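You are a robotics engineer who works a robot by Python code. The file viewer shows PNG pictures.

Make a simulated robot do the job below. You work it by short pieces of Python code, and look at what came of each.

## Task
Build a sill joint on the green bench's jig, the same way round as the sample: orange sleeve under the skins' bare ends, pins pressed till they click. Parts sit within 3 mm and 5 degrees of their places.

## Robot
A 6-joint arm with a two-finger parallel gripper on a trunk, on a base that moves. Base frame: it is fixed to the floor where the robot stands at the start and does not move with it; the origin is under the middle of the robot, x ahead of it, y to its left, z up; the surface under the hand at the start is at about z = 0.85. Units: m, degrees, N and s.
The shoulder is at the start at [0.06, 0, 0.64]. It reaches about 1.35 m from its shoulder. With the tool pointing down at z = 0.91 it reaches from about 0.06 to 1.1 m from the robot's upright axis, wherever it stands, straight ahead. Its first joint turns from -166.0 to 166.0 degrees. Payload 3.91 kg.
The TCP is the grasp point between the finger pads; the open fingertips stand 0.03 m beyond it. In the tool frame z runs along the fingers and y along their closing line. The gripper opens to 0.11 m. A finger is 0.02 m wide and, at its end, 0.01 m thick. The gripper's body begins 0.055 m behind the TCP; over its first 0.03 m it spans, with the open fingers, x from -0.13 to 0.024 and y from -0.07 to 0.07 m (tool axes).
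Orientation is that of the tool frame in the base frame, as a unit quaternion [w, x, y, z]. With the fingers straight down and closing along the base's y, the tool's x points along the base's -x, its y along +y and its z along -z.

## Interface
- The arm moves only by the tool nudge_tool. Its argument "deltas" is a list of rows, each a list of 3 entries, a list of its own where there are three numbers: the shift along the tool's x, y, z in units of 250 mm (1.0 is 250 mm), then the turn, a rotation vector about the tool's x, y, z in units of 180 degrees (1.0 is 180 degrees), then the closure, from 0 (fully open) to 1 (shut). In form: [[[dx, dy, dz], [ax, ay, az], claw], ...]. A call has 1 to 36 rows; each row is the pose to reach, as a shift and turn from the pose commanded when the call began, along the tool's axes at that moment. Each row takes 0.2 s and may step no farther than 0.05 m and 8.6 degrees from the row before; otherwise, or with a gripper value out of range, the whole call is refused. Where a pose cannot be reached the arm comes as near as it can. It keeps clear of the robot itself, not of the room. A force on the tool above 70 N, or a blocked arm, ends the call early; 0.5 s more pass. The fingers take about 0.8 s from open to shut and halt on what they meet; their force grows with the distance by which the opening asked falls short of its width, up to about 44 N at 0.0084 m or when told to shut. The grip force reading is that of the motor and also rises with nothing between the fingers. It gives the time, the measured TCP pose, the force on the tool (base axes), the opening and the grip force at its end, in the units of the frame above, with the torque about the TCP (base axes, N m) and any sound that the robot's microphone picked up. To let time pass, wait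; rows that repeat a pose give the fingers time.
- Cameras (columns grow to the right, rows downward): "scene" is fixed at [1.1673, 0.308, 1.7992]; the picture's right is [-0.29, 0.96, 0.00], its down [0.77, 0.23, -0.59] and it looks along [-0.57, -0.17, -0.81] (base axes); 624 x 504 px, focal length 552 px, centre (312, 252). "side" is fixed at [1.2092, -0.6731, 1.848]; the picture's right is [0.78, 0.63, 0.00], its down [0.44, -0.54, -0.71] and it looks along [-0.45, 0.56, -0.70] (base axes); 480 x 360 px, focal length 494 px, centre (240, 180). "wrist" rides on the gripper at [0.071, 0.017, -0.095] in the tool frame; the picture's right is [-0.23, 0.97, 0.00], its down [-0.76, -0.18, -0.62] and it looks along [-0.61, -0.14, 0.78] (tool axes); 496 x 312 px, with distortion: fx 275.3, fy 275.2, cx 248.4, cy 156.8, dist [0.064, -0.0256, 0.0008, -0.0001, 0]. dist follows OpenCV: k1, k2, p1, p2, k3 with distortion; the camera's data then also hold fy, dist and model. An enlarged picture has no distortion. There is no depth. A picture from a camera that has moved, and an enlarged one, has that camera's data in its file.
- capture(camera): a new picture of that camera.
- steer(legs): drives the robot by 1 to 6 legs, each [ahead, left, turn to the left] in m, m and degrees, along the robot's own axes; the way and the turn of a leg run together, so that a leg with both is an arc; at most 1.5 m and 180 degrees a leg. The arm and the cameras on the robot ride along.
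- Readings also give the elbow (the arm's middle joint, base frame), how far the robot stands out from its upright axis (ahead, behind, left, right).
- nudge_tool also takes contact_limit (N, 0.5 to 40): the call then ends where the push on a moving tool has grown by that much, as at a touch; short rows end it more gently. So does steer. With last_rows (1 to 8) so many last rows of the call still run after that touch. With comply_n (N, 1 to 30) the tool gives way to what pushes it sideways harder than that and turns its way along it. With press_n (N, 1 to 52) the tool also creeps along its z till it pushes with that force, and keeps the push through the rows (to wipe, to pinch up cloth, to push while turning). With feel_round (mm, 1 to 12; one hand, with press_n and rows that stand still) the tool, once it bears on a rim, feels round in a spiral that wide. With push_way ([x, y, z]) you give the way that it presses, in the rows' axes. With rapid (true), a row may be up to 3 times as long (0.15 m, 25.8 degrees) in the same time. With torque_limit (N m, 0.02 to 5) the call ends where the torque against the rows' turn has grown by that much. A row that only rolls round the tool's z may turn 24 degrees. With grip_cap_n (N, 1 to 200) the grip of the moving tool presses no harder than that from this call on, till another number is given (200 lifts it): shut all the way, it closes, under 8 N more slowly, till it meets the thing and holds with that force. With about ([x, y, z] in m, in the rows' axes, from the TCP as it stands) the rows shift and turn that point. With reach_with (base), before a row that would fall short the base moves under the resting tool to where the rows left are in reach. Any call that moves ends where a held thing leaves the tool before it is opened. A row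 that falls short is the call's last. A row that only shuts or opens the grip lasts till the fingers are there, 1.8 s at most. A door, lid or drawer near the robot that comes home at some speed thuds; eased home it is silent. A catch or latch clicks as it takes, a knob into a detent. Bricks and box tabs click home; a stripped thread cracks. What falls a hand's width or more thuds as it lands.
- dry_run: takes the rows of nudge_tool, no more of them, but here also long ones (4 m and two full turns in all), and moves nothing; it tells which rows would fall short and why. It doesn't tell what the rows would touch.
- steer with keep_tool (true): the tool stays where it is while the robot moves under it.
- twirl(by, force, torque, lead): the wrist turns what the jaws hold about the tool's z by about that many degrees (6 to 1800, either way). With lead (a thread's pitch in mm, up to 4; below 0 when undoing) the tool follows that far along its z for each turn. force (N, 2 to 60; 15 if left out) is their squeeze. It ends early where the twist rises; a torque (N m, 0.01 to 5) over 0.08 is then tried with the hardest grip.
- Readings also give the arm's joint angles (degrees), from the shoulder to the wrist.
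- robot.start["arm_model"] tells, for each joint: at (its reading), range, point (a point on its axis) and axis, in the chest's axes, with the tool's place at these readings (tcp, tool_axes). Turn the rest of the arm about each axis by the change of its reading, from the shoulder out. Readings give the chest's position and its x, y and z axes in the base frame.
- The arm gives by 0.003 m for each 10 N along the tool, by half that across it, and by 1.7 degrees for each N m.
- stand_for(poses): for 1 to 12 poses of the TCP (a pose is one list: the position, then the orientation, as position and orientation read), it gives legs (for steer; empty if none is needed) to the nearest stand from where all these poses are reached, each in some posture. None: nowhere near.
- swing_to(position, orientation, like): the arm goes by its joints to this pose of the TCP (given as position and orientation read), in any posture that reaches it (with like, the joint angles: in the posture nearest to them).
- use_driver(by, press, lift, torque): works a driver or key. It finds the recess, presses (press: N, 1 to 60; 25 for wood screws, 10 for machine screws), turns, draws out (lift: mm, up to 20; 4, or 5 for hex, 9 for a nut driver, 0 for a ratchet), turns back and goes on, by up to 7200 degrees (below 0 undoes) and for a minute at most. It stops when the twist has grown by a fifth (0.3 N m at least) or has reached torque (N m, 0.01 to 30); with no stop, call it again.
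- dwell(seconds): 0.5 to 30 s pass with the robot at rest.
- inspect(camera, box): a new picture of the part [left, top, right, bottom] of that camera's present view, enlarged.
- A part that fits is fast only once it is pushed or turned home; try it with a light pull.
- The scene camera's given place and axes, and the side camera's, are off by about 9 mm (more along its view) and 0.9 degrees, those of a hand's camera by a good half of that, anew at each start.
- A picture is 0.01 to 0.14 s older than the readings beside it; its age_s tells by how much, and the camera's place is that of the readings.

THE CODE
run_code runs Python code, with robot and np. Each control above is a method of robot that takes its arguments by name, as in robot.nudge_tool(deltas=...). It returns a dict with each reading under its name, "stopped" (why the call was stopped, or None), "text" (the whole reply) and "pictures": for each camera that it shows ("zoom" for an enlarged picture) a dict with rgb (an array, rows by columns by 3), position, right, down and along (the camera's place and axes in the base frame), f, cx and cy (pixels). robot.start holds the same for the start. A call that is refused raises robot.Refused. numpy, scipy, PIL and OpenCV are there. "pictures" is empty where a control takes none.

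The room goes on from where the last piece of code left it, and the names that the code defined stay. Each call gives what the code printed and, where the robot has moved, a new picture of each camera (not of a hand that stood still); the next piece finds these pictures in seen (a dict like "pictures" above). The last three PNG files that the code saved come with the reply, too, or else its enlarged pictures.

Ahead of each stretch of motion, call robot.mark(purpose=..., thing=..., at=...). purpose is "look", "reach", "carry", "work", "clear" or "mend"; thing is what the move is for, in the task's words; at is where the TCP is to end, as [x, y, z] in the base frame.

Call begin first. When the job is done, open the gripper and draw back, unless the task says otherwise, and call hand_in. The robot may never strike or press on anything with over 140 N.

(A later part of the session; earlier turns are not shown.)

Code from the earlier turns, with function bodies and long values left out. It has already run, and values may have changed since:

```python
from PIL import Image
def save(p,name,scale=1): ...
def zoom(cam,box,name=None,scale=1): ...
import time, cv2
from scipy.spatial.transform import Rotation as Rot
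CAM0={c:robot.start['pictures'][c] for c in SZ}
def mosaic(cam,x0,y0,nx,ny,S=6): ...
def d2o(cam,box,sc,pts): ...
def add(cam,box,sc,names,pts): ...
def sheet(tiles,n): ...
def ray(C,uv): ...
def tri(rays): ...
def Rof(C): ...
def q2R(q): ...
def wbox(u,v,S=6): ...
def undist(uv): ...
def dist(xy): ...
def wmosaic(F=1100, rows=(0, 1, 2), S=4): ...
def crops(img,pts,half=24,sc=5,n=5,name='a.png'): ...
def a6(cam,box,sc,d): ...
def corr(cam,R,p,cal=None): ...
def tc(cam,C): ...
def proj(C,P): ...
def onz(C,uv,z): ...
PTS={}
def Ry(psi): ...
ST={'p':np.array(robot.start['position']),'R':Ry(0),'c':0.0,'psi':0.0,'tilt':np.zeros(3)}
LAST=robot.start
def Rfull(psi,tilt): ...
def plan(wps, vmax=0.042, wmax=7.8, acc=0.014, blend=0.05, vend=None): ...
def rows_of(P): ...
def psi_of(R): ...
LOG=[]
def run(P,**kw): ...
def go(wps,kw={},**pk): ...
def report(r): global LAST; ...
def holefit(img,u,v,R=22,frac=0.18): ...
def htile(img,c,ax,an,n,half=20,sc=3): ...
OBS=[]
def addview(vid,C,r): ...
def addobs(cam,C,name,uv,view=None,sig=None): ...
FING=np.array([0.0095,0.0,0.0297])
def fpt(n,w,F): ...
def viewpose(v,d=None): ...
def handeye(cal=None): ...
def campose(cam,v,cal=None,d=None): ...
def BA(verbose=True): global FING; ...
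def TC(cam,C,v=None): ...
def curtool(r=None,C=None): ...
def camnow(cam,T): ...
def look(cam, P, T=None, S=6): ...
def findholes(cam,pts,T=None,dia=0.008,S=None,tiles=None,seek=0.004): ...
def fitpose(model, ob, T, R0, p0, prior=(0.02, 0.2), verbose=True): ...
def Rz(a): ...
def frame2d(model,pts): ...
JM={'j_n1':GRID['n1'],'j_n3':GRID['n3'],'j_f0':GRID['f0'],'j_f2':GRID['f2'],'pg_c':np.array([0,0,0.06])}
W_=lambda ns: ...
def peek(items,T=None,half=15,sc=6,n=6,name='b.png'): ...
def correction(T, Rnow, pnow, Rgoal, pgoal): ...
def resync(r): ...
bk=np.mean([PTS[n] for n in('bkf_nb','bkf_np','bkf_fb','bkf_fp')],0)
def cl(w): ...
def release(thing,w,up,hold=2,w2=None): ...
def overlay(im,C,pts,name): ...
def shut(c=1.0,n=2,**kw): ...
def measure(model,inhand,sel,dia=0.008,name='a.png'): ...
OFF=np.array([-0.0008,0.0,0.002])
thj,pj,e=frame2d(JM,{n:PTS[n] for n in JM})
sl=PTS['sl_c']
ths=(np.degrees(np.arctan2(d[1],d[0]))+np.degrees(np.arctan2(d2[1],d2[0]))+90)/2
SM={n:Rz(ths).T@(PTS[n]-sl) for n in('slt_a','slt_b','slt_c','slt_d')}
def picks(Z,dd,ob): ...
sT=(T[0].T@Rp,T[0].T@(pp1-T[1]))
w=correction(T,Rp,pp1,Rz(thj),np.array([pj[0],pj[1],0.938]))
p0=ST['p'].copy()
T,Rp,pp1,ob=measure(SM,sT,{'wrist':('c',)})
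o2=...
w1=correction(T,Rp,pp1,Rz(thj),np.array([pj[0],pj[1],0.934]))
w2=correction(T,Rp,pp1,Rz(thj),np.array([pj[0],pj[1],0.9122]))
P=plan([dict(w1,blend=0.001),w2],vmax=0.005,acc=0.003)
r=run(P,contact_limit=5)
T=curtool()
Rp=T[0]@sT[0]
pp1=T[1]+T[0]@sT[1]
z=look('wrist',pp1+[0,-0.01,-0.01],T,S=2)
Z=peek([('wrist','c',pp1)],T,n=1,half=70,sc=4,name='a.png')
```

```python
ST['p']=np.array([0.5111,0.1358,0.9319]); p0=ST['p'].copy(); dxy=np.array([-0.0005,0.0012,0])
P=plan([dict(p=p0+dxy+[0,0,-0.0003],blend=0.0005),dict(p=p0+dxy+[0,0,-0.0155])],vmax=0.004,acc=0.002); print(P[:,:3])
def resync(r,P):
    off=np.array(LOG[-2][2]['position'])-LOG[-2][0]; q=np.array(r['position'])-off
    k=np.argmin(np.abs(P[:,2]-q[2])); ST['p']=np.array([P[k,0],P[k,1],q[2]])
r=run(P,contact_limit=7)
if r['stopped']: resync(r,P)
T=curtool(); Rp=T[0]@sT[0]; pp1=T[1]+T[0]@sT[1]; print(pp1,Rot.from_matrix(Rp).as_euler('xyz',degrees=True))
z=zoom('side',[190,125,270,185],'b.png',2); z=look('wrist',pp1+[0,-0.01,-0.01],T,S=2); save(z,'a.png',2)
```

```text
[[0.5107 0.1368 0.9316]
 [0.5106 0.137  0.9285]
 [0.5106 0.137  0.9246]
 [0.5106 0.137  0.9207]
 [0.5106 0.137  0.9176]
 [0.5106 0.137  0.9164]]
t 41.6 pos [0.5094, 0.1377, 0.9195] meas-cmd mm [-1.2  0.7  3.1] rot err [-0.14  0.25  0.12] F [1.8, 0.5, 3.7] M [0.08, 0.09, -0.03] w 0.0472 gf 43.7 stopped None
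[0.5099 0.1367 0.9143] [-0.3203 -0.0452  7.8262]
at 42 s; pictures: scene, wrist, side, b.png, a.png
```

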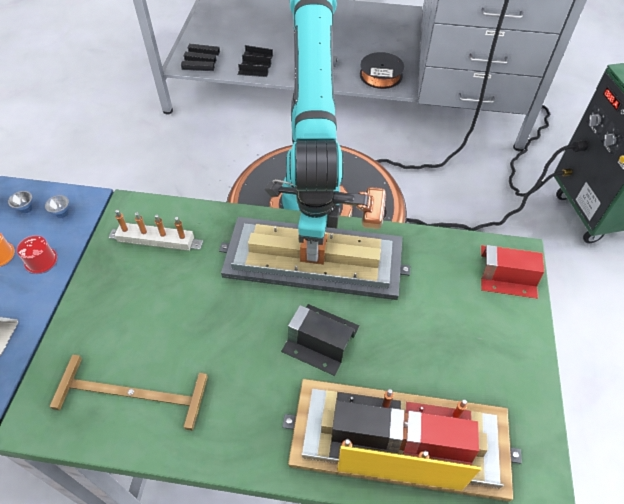

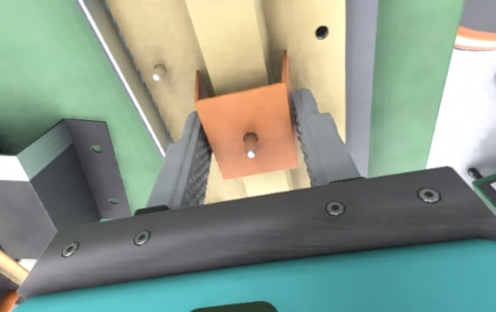

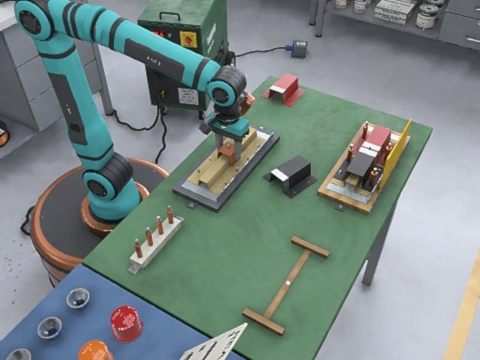

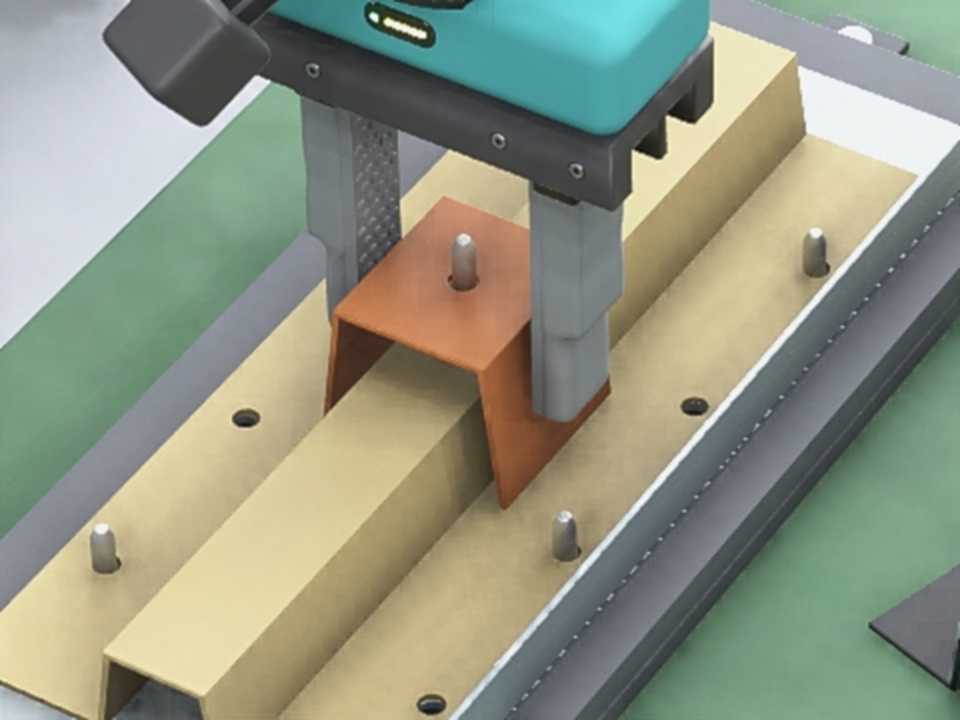

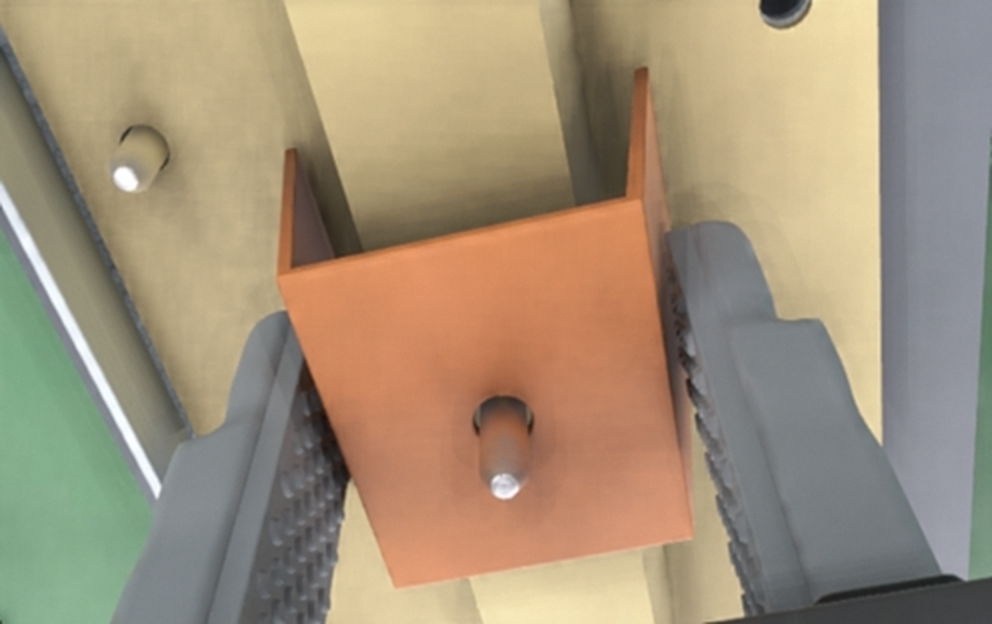

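```python
KM={}
for s,x in(('n',-1),('f',1)):
    for e,y in(('b',-1),('p',1)):
        KM['t_'+s+e]=np.array([0.0242*x,0.056*y,0.0443]); KM['f_'+s+e]=np.array([0.0577*x,0.0558*y,0]); KM['h_'+s+e]=np.array([0.046*x,0.03*y,0])
rs=a6('scene',[465,230,565,310],1.5,{'t_nb':(204,145),'t_fb':(206,322),'t_fp':(742,399),'t_np':(728,219),'f_nb':(151,147),'f_fb':(155,567),'f_fp':(684,641)})
rd=a6('side',[250,60,370,165],2,{'t_nb':(205,197),'t_fb':(290,225),'t_fp':(398,119),'t_np':(316,91),'f_nb':(145,249),'f_fb':(346,319),'f_fp':(451,210),'h_nb':(191,230)})
ob={c:{n:(np.array(p)/6-[CAM0[c]['cx'],CAM0[c]['cy']])/CAM0[c]['f'] for n,p in d.items()} for c,d in(('scene',rs),('side',rd))}
for o in OBS:
    if o[2] in('rd_f0','rd_f1'): ob[o[0]]['h_fb' if o[2]=='rd_f0' else 'h_fp']=o[3]
Rr,pr=fitpose(KM,ob,None,Rz(6),np.array([0.426,0.533,0.852]),prior=(0.02,[0.002,0.002,0.1])); thr=Rot.from_matrix(Rr).as_euler('xyz',degrees=True)[2]; print(pr,thr)
ob={}
for o in OBS:
    if o[0]!='wrist' and o[2][:3] in('bkt','bkf'): ob.setdefault(o[0],{})[o[2][2:]]=o[3]
    if o[0]!='wrist' and o[2] in('bk_f0','bk_f1'): ob.setdefault(o[0],{})['h_fb' if o[2]=='bk_f0' else 'h_fp']=o[3]
Rb,pb=fitpose(KM,ob,None,Rz(-9.5),bk,prior=(0.02,[0.002,0.002,0.1])); thb=Rot.from_matrix(Rb).as_euler('xyz',degrees=True)[2]; print(pb,thb)
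```

```text
resid [('sc', 't_nb', [-0.7, 0.1]), ('sc', 't_fb', [-0.2, 0.8]), ('sc', 't_fp', [1.3, 0.4]), ('sc', 't_np', [0.0, -0.7]), ('sc', 'f_nb', [0.1, -0.2]), ('sc', 'f_fb', [0.1, -0.3]), ('sc', 'f_fp', [0.0, 1.2]), ('sc', 'h_fb', [-0.2, 0.1]), ('sc', 'h_fp', [-0.1, 0.1]), ('si', 't_nb', [-0.2, -1.4]), ('si', 't_fb', [0.7, 0.2]), ('si', 't_fp', [0.7, -1.6]), ('si', 't_np', [-0.7, -1.6]), ('si', 'f_nb', [-0.5, -0.3]), ('si', 'f_fb', [-0.0, 1.7]), ('si', 'f_fp', [-0.4, 0.4]), ('si', 'h_nb', [-0.5, 0.4]), ('si', 'h_fb', [-0.5, 0.2]), ('si', 'h_fp', [-0.4, 0.3])]
sd [0.29 0.21 0.36 0.1  0.11 0.14]
[0.4257 0.5338 0.8517] 6.348808200814652
resid [('sc', 'h_fb', [0.3, 0.7]), ('sc', 'h_fp', [0.2, 0.8]), ('sc', 't_nb', [-0.0, 0.1]), ('sc', 't_fb', [0.4, -0.4]), ('sc', 't_fp', [-0.5, 0.6]), ('sc', 't_np', [0.7, -1.1]), ('sc', 'f_nb', [-0.3, -0.3]), ('sc', 'f_np', [-0.1, 0.3]), ('sc', 'f_fb', [-0.1, -0.5]), ('sc', 'f_fp', [-0.6, 0.3]), ('si', 'h_fb', [-0.2, -0.1]), ('si', 'h_fp', [0.1, 0.0]), ('si', 't_nb', [0.7, 0.6]), ('si', 't_fb', [-0.4, -0.1]), ('si', 't_fp', [0.7, -0.7]), ('si', 't_np', [-0.9, -0.3]), ('si', 'f_nb', [-0.4, -0.0]), ('si', 'f_fb', [-0.3, 0.7]), ('si', 'f_fp', [-0.1, -0.4])]
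sd [0.17 0.13 0.28 0.1  0.1  0.11]
[0.6852 0.2019 0.8517] -9.59913362722834
at 42 s; pictures: none, as the robot has not moved
```

```python
r=release('orange sleeve',0.062,0.055,w2=0.07)
tg=np.array([pr[0],pr[1],pr[2]+0.018+FING[2]]); p0=ST['p'].copy()
P=plan([dict(p=p0+[-0.004,0.03,0.012],blend=0.02),dict(p=tg-OFF+[0,0,0.08],psi=thr+90,c=cl(0.08),tilt=[0,0,0],blend=0.045),dict(p=tg-OFF)],acc=0.011); print(P[-5:,:5])
dr=robot.dry_run(deltas=rows_of(P))['text']; print(dr)
if dr.startswith('every row'):
    robot.mark(purpose='reach',thing='red skin',at=[float(x) for x in tg])
    r=run(P); T=curtool(); print(T[1]-tg,psi_of(T[0]),r['joint angles'])
    Wm5=wmosaic(); R_,p_=camnow('wrist',T); C5=dict(Wm5,position=p_,right=R_[:,0],down=R_[:,1],along=R_[:,2])
    overlay(Wm5['rgb'][:950],C5,{n:pr+Rr@p for n,p in KM.items()},'a.png')
```

```text
t 44.7 pos [0.5088, 0.1377, 0.9726] meas-cmd mm [-1.8  0.7  1.2] rot err [ 0.04 -0.06  0.12] F [-0.5, 0.4, 0.0] M [0.02, 0.01, 0.01] w 0.0694 gf 0.0 stopped None
[[ 0.4324  0.5067  0.9759 96.4638  0.2814]
 [ 0.4269  0.5319  0.9493 96.3569  0.2752]
 [ 0.4265  0.5338  0.9213 96.3488  0.2747]
 [ 0.4265  0.5338  0.904  96.3488  0.2747]
 [ 0.4265  0.5338  0.8975 96.3488  0.2747]]
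every row is in reach
t 48.3 pos [0.4253, 0.5344, 0.8969] meas-cmd mm [-1.2  0.6 -0.6] rot err [ 0.01 -0.16  0.14] F [-0.2, 0.2, 0.0] M [0.0, -0.04, 0.03] w 0.0797 gf 0.1 stopped None
[-0.0001  0.0013 -0.0018] 96.48151295746493 [-55.8, 6.0, 0.0, 101.5, -0.1, 72.4, -40.6]
at 48 s; pictures: scene, wrist, side, a.png
```

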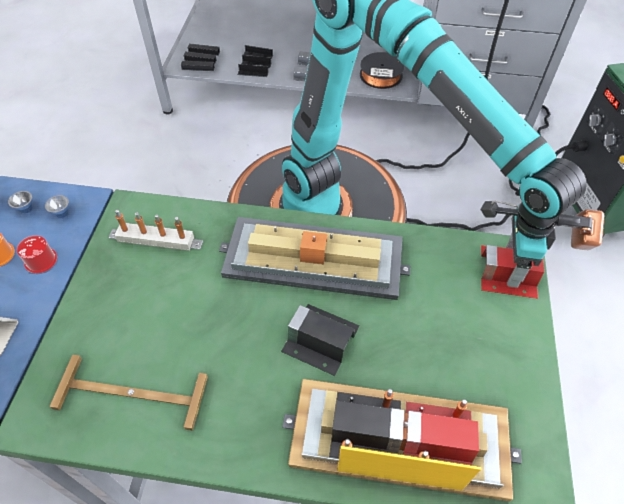

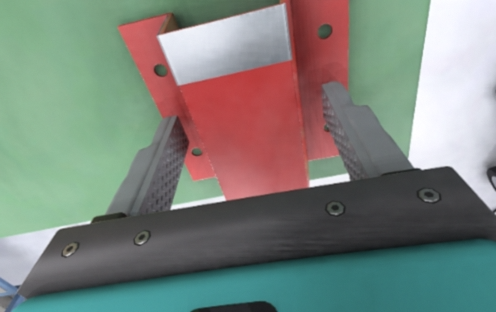

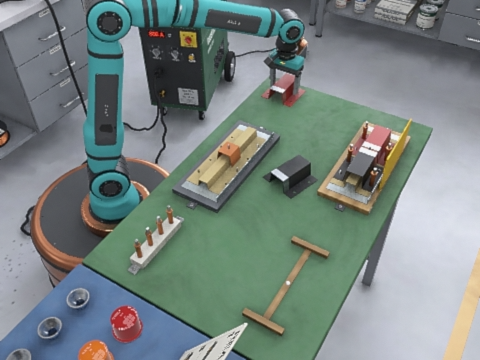

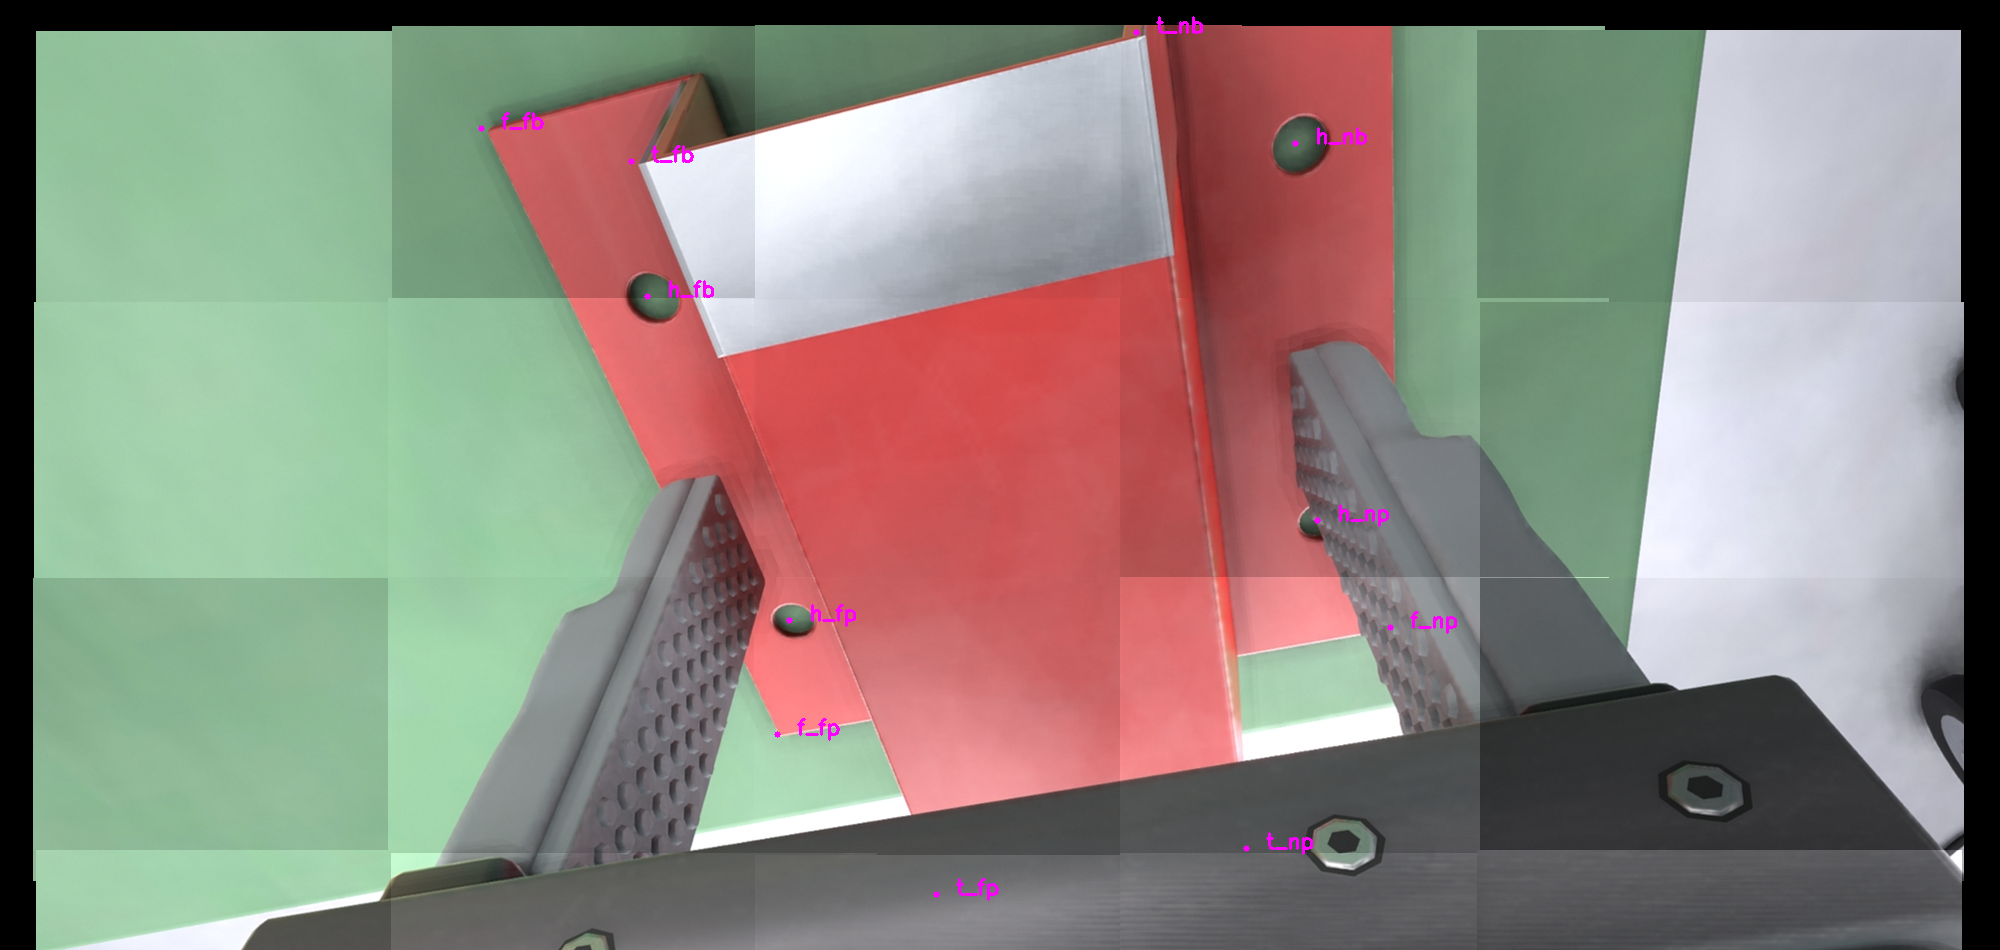

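```python
r=shut()
T=curtool(); tiles=[]
ob={'wrist':findholes('wrist',{n:pr+Rr@KM[n] for n in('h_nb','h_fb','h_fp','h_np')},T,tiles=tiles,dia=0.0085)}; Image.fromarray(sheet(tiles,4)).save('a.png')
Z=peek([('wrist',n,pr+Rr@KM[n]) for n in('t_nb','t_fb','f_fb','f_fp')],T,n=4,half=30,sc=4)
```

```text
t 49.3 pos [0.4255, 0.5342, 0.8974] meas-cmd mm [-1.   0.4 -0.1] rot err [-0.01  0.16 -0.03] F [-2.7, -1.2, 2.6] M [-0.07, -0.16, -0.05] w 0.0545 gf 44.0 stopped None
{'mean force': [-0.44, 0.35, 1.18]}
at 49 s; pictures: scene, wrist, side, a.png, t1.png, b.png
```

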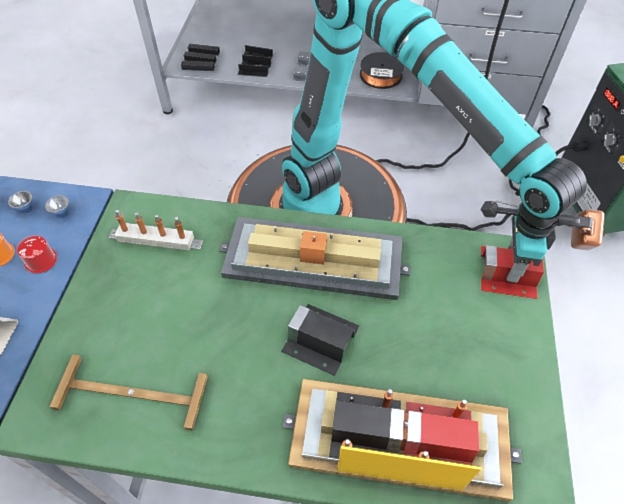

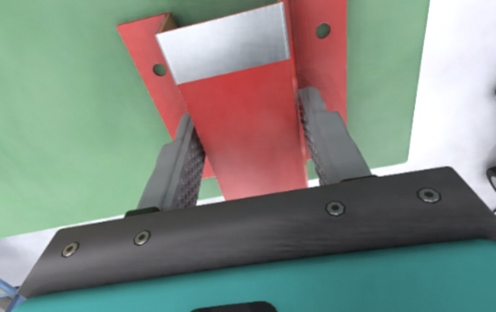

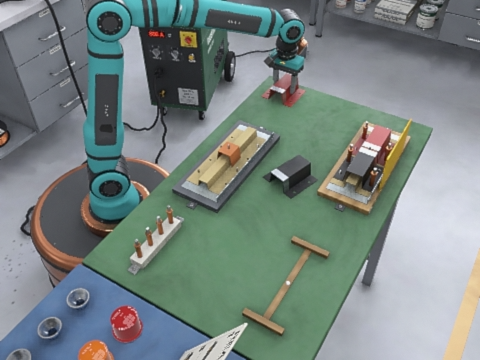

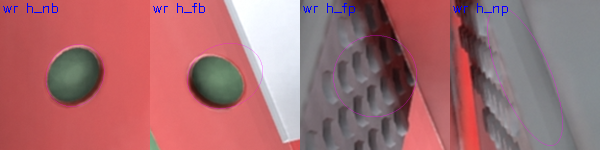

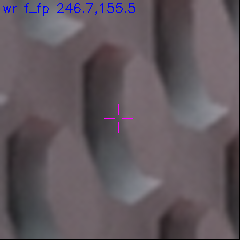

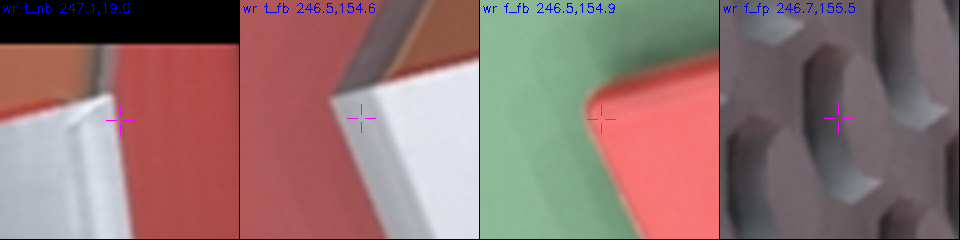

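```python
def findholes(cam,pts,T=None,dia=0.008,S=None,tiles=None,seek=0.004,k=1.55):
    out={}
    for n,P in pts.items():
        z=look(cam,P,T,S or (4 if cam=='wrist' else 6))
        if z is None: continue
        uv=proj(z,P); rp=z['f']*dia/2/z['depth']; R=int(rp*k+3)
        try:
            c=uv
            if seek:
                g=z['rgb'].astype(np.float32); s=int(z['f']*seek/z['depth'])
                a=cv2.GaussianBlur(g,(0,0),rp*0.5); b=cv2.medianBlur(z['rgb'],int(rp*2.5)*2+1).astype(np.float32)
                dd=np.linalg.norm(a-b,axis=2); yy,xx=np.mgrid[:dd.shape[0],:dd.shape[1]]
                dd=dd*np.exp(-((xx-uv[0])**2+(yy-uv[1])**2)/(2*(1.2*s)**2)); iy,ix_=np.unravel_index(dd.argmax(),dd.shape); c=np.array([ix_+.5,iy+.5])
            c,ax,an=holefit(z['rgb'],c[0],c[1],R=R)
        except Exception as e: c,ax,an=uv,(2,2),0
        out[n]=np.array([(c[0]-z['cx'])/z['f'],(c[1]-z['cy'])/z['f']])
        if tiles is not None:
            half=int(rp*2.3); t=htile(z['rgb'],c,ax,an,'',half,4); t=cv2.resize(t,(150,150),interpolation=cv2.INTER_AREA); cv2.putText(t,cam[:2]+' '+n,(2,12),0,0.45,(0,0,255),1); tiles.append(t)
    return out
tiles=[]
ob={'wrist':findholes('wrist',{n:pr+Rr@KM[n] for n in('h_nb','h_fb')},T,tiles=tiles,dia=0.0085,k=1.15,seek=0.002)}; Image.fromarray(sheet(tiles,4)).save('c.png')
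ob=picks(Z,{('wrist','t_nb'):(-3.5,-6),('wrist','t_fb'):(-5.5,-4.8),('wrist','f_fb'):(-4.5,-3.5)},ob)
Rp,pp1=fitpose(KM,ob,T,Rr,pr,prior=(0.003,[0.003,0.003,0.1])); print(pp1,Rot.from_matrix(Rp).as_euler('xyz',degrees=True),T[0].T@(pp1-T[1]))
rT=(T[0].T@Rp,T[0].T@(pp1-T[1]))
goal_r=pj+Rz(thj)@[0,0.06,0]
w=correction(T,Rp,pp1,Rz(thj),np.array([goal_r[0],goal_r[1],0.894])); print(w); w['tilt']=np.zeros(3)
p0=ST['p'].copy()
P=plan([dict(p=p0+[0,0,0.09],blend=0.055),dict(w,p=w['p']+[0,0,0.05],blend=0.035),w],acc=0.01); print(P[:,:4])
robot.mark(purpose='carry',thing='red skin',at=[float(goal_r[0]),float(goal_r[1]),0.92])
r=run(P)
T=curtool(); Rp=T[0]@rT[0]; pp1=T[1]+T[0]@rT[1]; print(pp1,Rot.from_matrix(Rp).as_euler('xyz',degrees=True),goal_r)
Z=peek([(c,n,pp1+Rp@KM[n]) for c,ns in(('scene',('h_fb','h_fp','f_fb','f_fp','t_fb','t_fp')),('side',('h_fb','h_nb','t_nb','t_fb','f_nb','f_fb'))) for n in ns],T,n=6,half=20,sc=5)
Wm6=wmosaic(); R_,p_=camnow('wrist',T); C6=dict(Wm6,position=p_,right=R_[:,0],down=R_[:,1],along=R_[:,2])
pts={n:pp1+Rp@p for n,p in KM.items()}; pts.update({n:PTS[n] for n in JM if n[0]=='p'}); overlay(Wm6['rgb'][:950],C6,pts,'a.png')
```

```text
resid [('wr', 'h_nb', [-0.3, 0.2]), ('wr', 'h_fb', [0.0, -0.2]), ('wr', 't_nb', [0.2, -0.2]), ('wr', 't_fb', [-0.2, 0.2]), ('wr', 'f_fb', [0.1, 0.1])]
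sd [0.08 0.07 0.19 0.09 0.08 0.06]
[0.4258 0.5334 0.8519] [-0.0319 -0.0449  6.4012] [0.0012 0.0001 0.0464]
{'p': array([0.5028, 0.1975, 0.9396]), 'psi': np.float64(97.68966345750337), 'tilt': array([ 0.0255,  0.0488, -0.    ])}
[[ 0.4265  0.5338  0.9034 96.3488]
 [ 0.4265  0.5338  0.919  96.3488]
 [ 0.4267  0.5331  0.9444 96.3517]
 [ 0.4299  0.5188  0.9754 96.4088]
 [ 0.4384  0.4816  0.9878 96.5572]
 [ 0.4474  0.4416  0.9881 96.7166]
 [ 0.4565  0.4016  0.9883 96.876 ]
 [ 0.4656  0.3616  0.9886 97.0354]
 [ 0.4746  0.3216  0.9888 97.1948]
 [ 0.4837  0.2816  0.9891 97.3542]
 [ 0.4928  0.2417  0.9893 97.5136]
 [ 0.5003  0.2086  0.9831 97.6453]
 [ 0.5027  0.1978  0.9611 97.6883]
 [ 0.5028  0.1975  0.9455 97.6897]
 [ 0.5028  0.1975  0.9396 97.6897]]
t 52.9 pos [0.5008, 0.1993, 0.942] meas-cmd mm [-2.   1.8  2.4] rot err [-0.02  0.32 -0.15] F [0.7, -0.3, -3.4] M [0.02, 0.01, 0.01] w 0.0545 gf 44.2 stopped None
[0.5013 0.1975 0.8962] [-0.0239  0.1205  7.4734] [0.5021 0.1971 0.8677]
at 53 s; pictures: scene, wrist, side, t1.png, b.png, a.png
```

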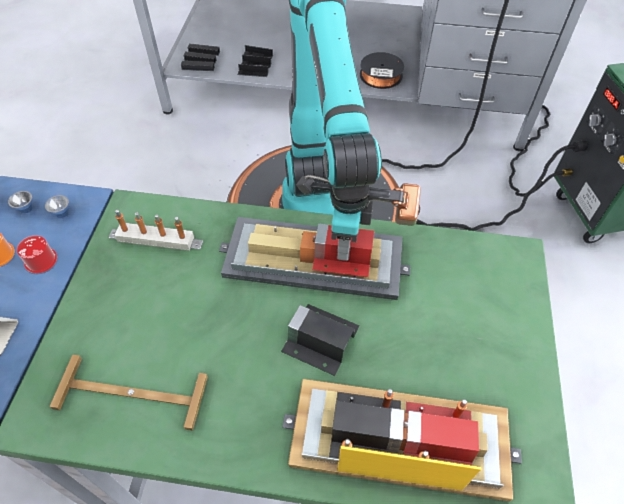

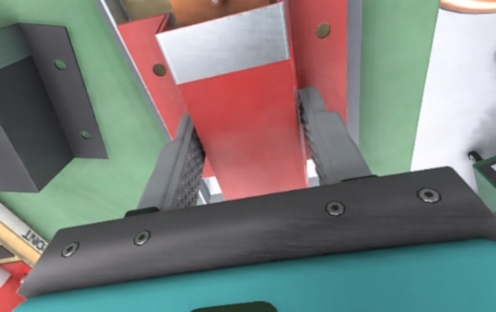

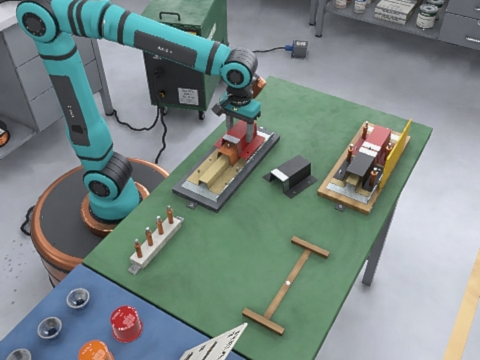

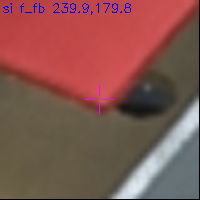

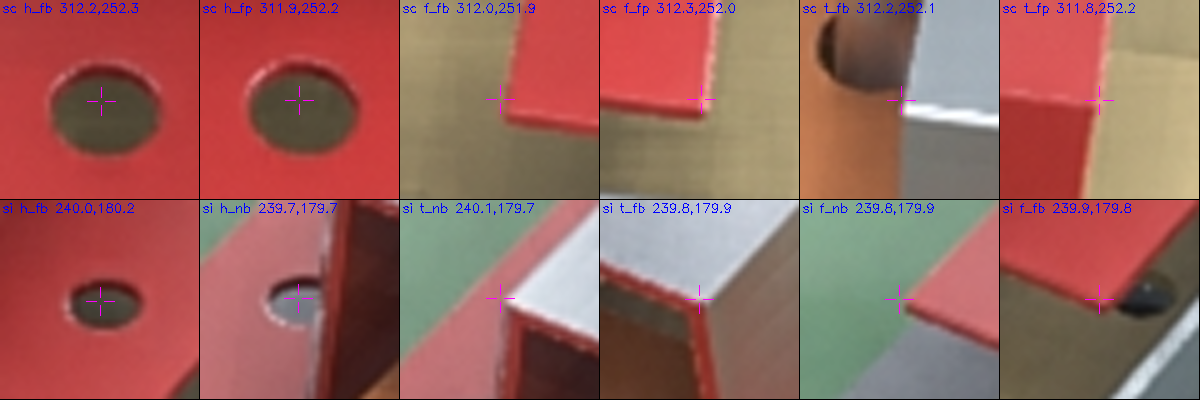

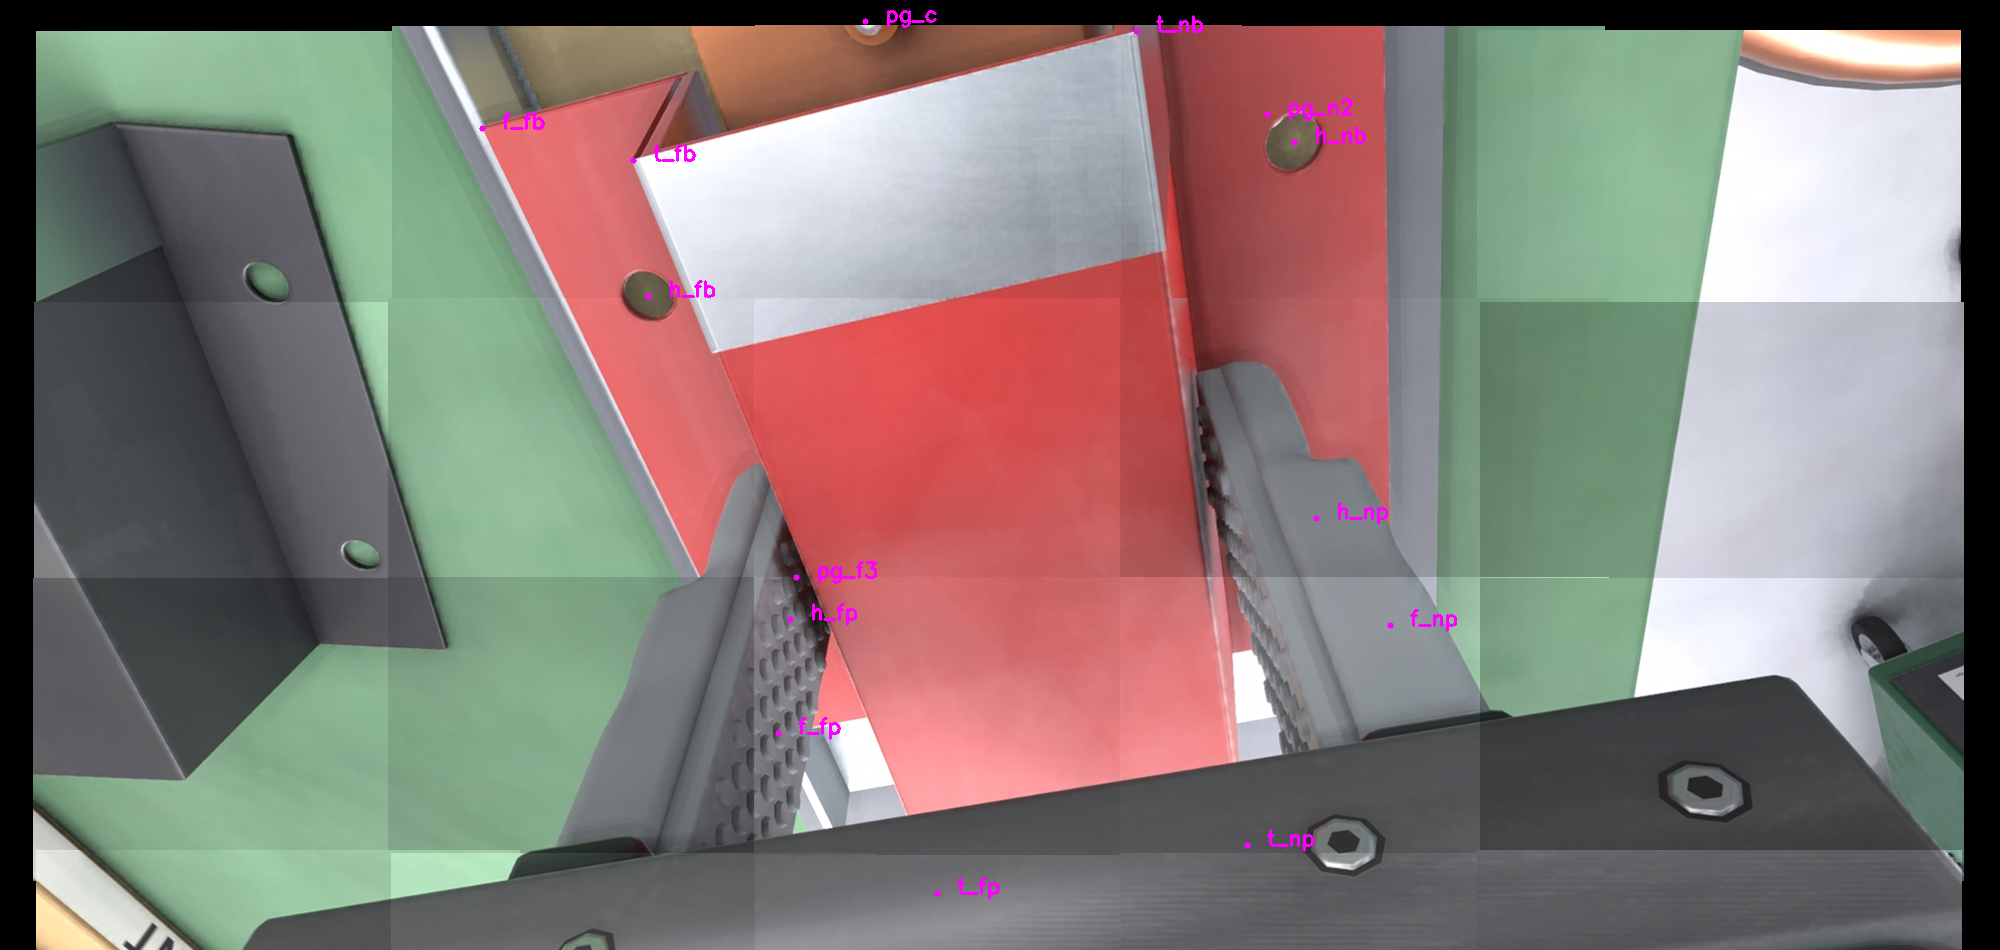

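```python
o2=picks(Z,{('scene','h_fb'):(0.8,1.4),('scene','h_fp'):(1,1.2),('scene','f_fb'):(0.4,2.2),('scene','f_fp'):(1.4,1.4),('scene','t_fb'):(0.4,2),('scene','t_fp'):(0.2,1.2),('side','h_fb'):(0.6,0.6),('side','t_nb'):(0.6,1),('side','t_fb'):(0.8,0.8),('side','f_nb'):(1,0.6)},{})
Rp,pp1=fitpose(KM,o2,T,Rp,pp1,prior=(0.002,0.003)); eul=Rot.from_matrix(Rp).as_euler('xyz',degrees=True); print(pp1,eul)
d=goal_r-pp1; p0=ST['p'].copy(); dxy=np.array([d[0],d[1]+0.0003,0]); print(dxy)
P=plan([dict(p=p0+dxy+[0,0,-0.004],psi=ST['psi']+thj-eul[2],blend=0.001),dict(p=p0+dxy+[0,0,0.8715-pp1[2]])],vmax=0.004,acc=0.0025); print(P[:,:4])
r=run(P,contact_limit=7)
if r['stopped']: resync(r,P)
T=curtool(); Rp=T[0]@rT[0]; pp1=T[1]+T[0]@rT[1]; print(pp1,Rot.from_matrix(Rp).as_euler('xyz',degrees=True))
z=zoom('side',[200,115,280,175],'b.png',2); z=zoom('scene',[290,210,394,294],'a.png',1.5)
```

```text
resid [('sc', 'h_fb', [-0.1, 0.2]), ('sc', 'h_fp', [-0.2, 0.2]), ('sc', 'f_fb', [0.3, -0.4]), ('sc', 'f_fp', [-0.5, -0.0]), ('sc', 't_fb', [0.1, -0.2]), ('sc', 't_fp', [0.3, 0.1]), ('si', 'h_fb', [0.2, 0.0]), ('si', 't_nb', [0.1, -0.2]), ('si', 't_fb', [0.0, -0.0]), ('si', 'f_nb', [-0.2, 0.1])]
sd [0.31 0.2  0.41 0.15 0.16 0.14]
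[0.5015 0.1978 0.8957] [0.0303 0.1263 7.5192]
[ 0.0006 -0.0004  0.    ]
[[ 0.503   0.1974  0.9383 97.7635]
 [ 0.5034  0.1971  0.9347 97.9123]
 [ 0.5034  0.1971  0.9311 97.9125]
 [ 0.5034  0.1971  0.9275 97.9125]
 [ 0.5034  0.1971  0.924  97.9125]
 [ 0.5034  0.1971  0.9204 97.9125]
 [ 0.5034  0.1971  0.9168 97.9125]
 [ 0.5034  0.1971  0.9154 97.9125]]
t 55.1 pos [0.5017, 0.1979, 0.92] meas-cmd mm [-1.7  0.8  4.6] rot err [0.08 0.09 0.11] F [-0.7, 0.2, -1.9] M [-0.08, 0.13, 0.04] w 0.0545 gf 43.8 stopped stopped in row 8: the force on the tool changed by as much as was asked; the commanded pose now lies on the row's line, as far along as the tool got
{'stopped in row 8': "the force on the tool changed by as much as was asked; the commanded pose now lies on the row's line, as far along as the tool got"}
t: 55.1

[0.5025 0.1962 0.8735] [ 0.0058 -0.1509  7.9485]
at 55 s; pictures: scene, wrist, side, b.png, a.png
```

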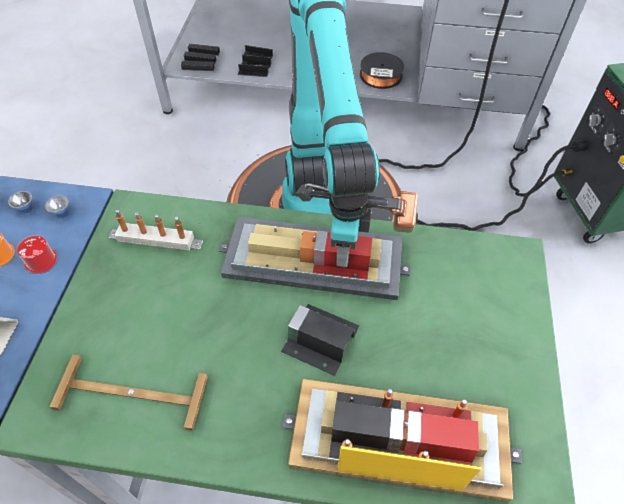

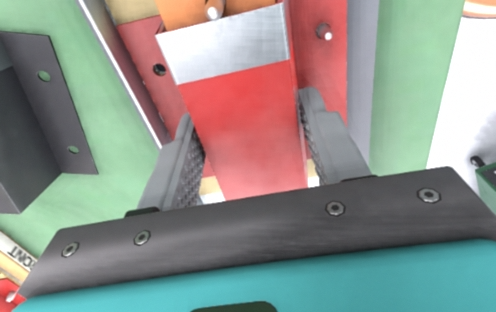

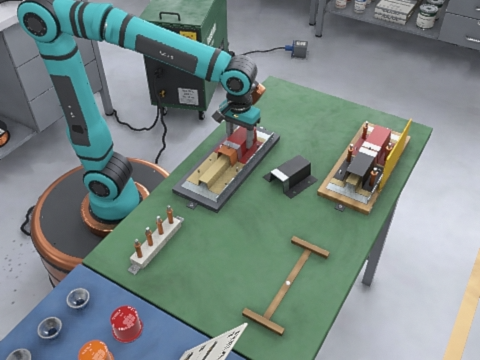

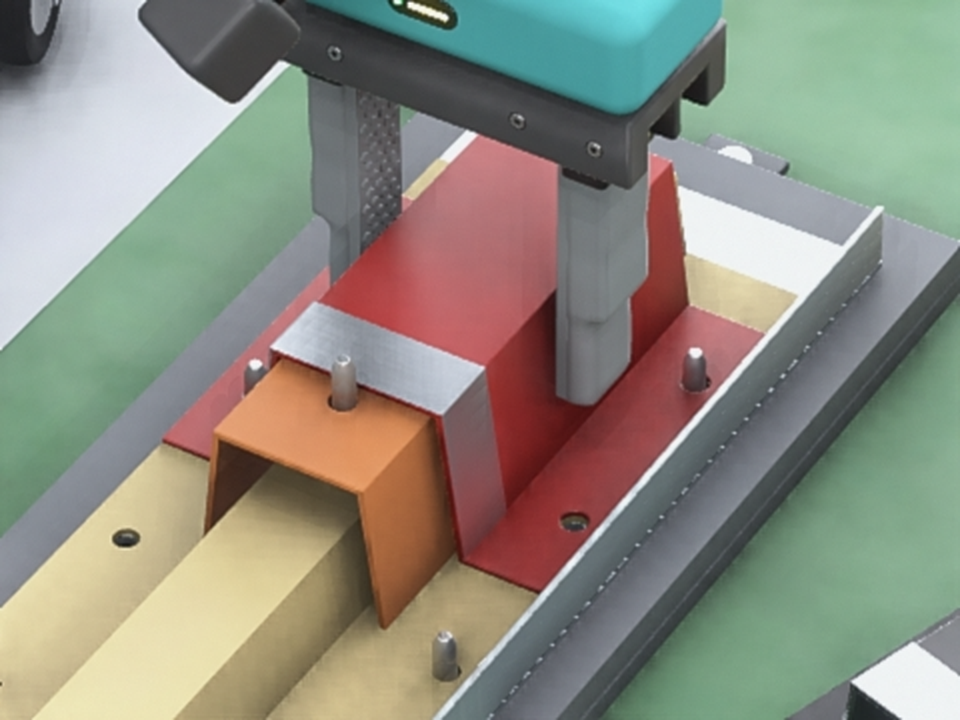

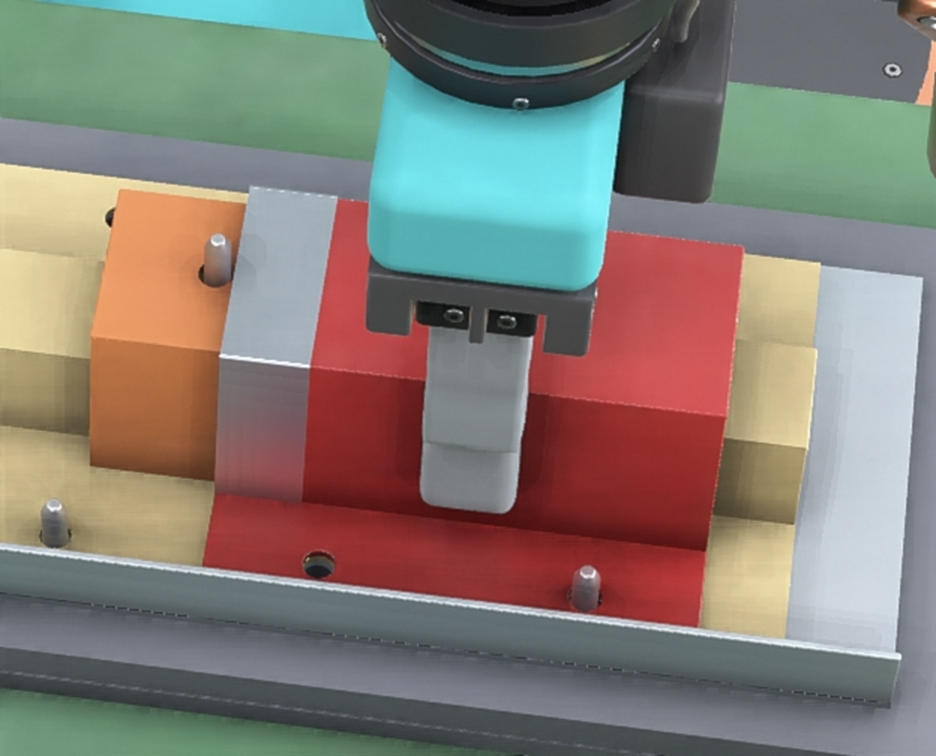

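```python
r=release('red skin',0.068,0.05,w2=0.074)
tg=np.array([pb[0],pb[1],pb[2]+0.017+FING[2]]); p0=ST['p'].copy(); OFF=np.array([-0.0012,0.0008,0.0015])
P=plan([dict(p=p0+[0.025,0,0.012],blend=0.02),dict(p=tg-OFF+[0,0,0.08],psi=thb+90,c=cl(0.08),tilt=[0,0,0],blend=0.045),dict(p=tg-OFF)],acc=0.011); print(P[:,:5])
dr=robot.dry_run(deltas=rows_of(P))['text']; print(dr)
if dr.startswith('every row'):
    robot.mark(purpose='reach',thing='black skin',at=[float(x) for x in tg])
    r=run(P); T=curtool(); print(T[1]-tg,psi_of(T[0]),r['joint angles'])
    Wm7=wmosaic(); R_,p_=camnow('wrist',T); C7=dict(Wm7,position=p_,right=R_[:,0],down=R_[:,1],along=R_[:,2])
    overlay(Wm7['rgb'][:950],C7,{n:pb+Rb@p for n,p in KM.items()},'a.png')
```

```text
t 57.2 pos [0.5031, 0.1989, 0.9714] meas-cmd mm [-0.3  1.8  3.8] rot err [0.15 0.17 0.11] F [-0.5, -0.6, -0.8] M [0.01, 0.01, 0.01] w 0.0736 gf 0.1 stopped None
[[ 0.5089  0.1971  0.9702 97.9125  0.3291]
 [ 0.524   0.1972  0.9761 97.6065  0.3282]
 [ 0.5501  0.1977  0.9793 95.4995  0.3216]
 [ 0.5867  0.1986  0.9787 91.4451  0.309 ]
 [ 0.6255  0.1996  0.978  87.1449  0.2957]
 [ 0.6638  0.2005  0.9736 82.9043  0.2825]
 [ 0.6851  0.2011  0.9458 80.5404  0.2751]
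 [ 0.6864  0.2011  0.9194 80.4009  0.2747]
 [ 0.6864  0.2011  0.9032 80.4009  0.2747]
 [ 0.6864  0.2011  0.8971 80.4009  0.2747]]
every row is in reach
t 59.6 pos [0.6847, 0.2007, 0.8981] meas-cmd mm [-1.7 -0.4  1. ] rot err [ 0.01  0.16 -0.06] F [-0.1, 0.0, 0.3] M [0.01, 0.0, 0.02] w 0.0796 gf 0.1 stopped None
[-0.0002 -0.0009  0.0003] 80.44669690139288 [-17.8, 6.7, 0.0, 100.3, 0.1, 72.8, -62.6]
at 60 s; pictures: scene, wrist, side, a.png
```

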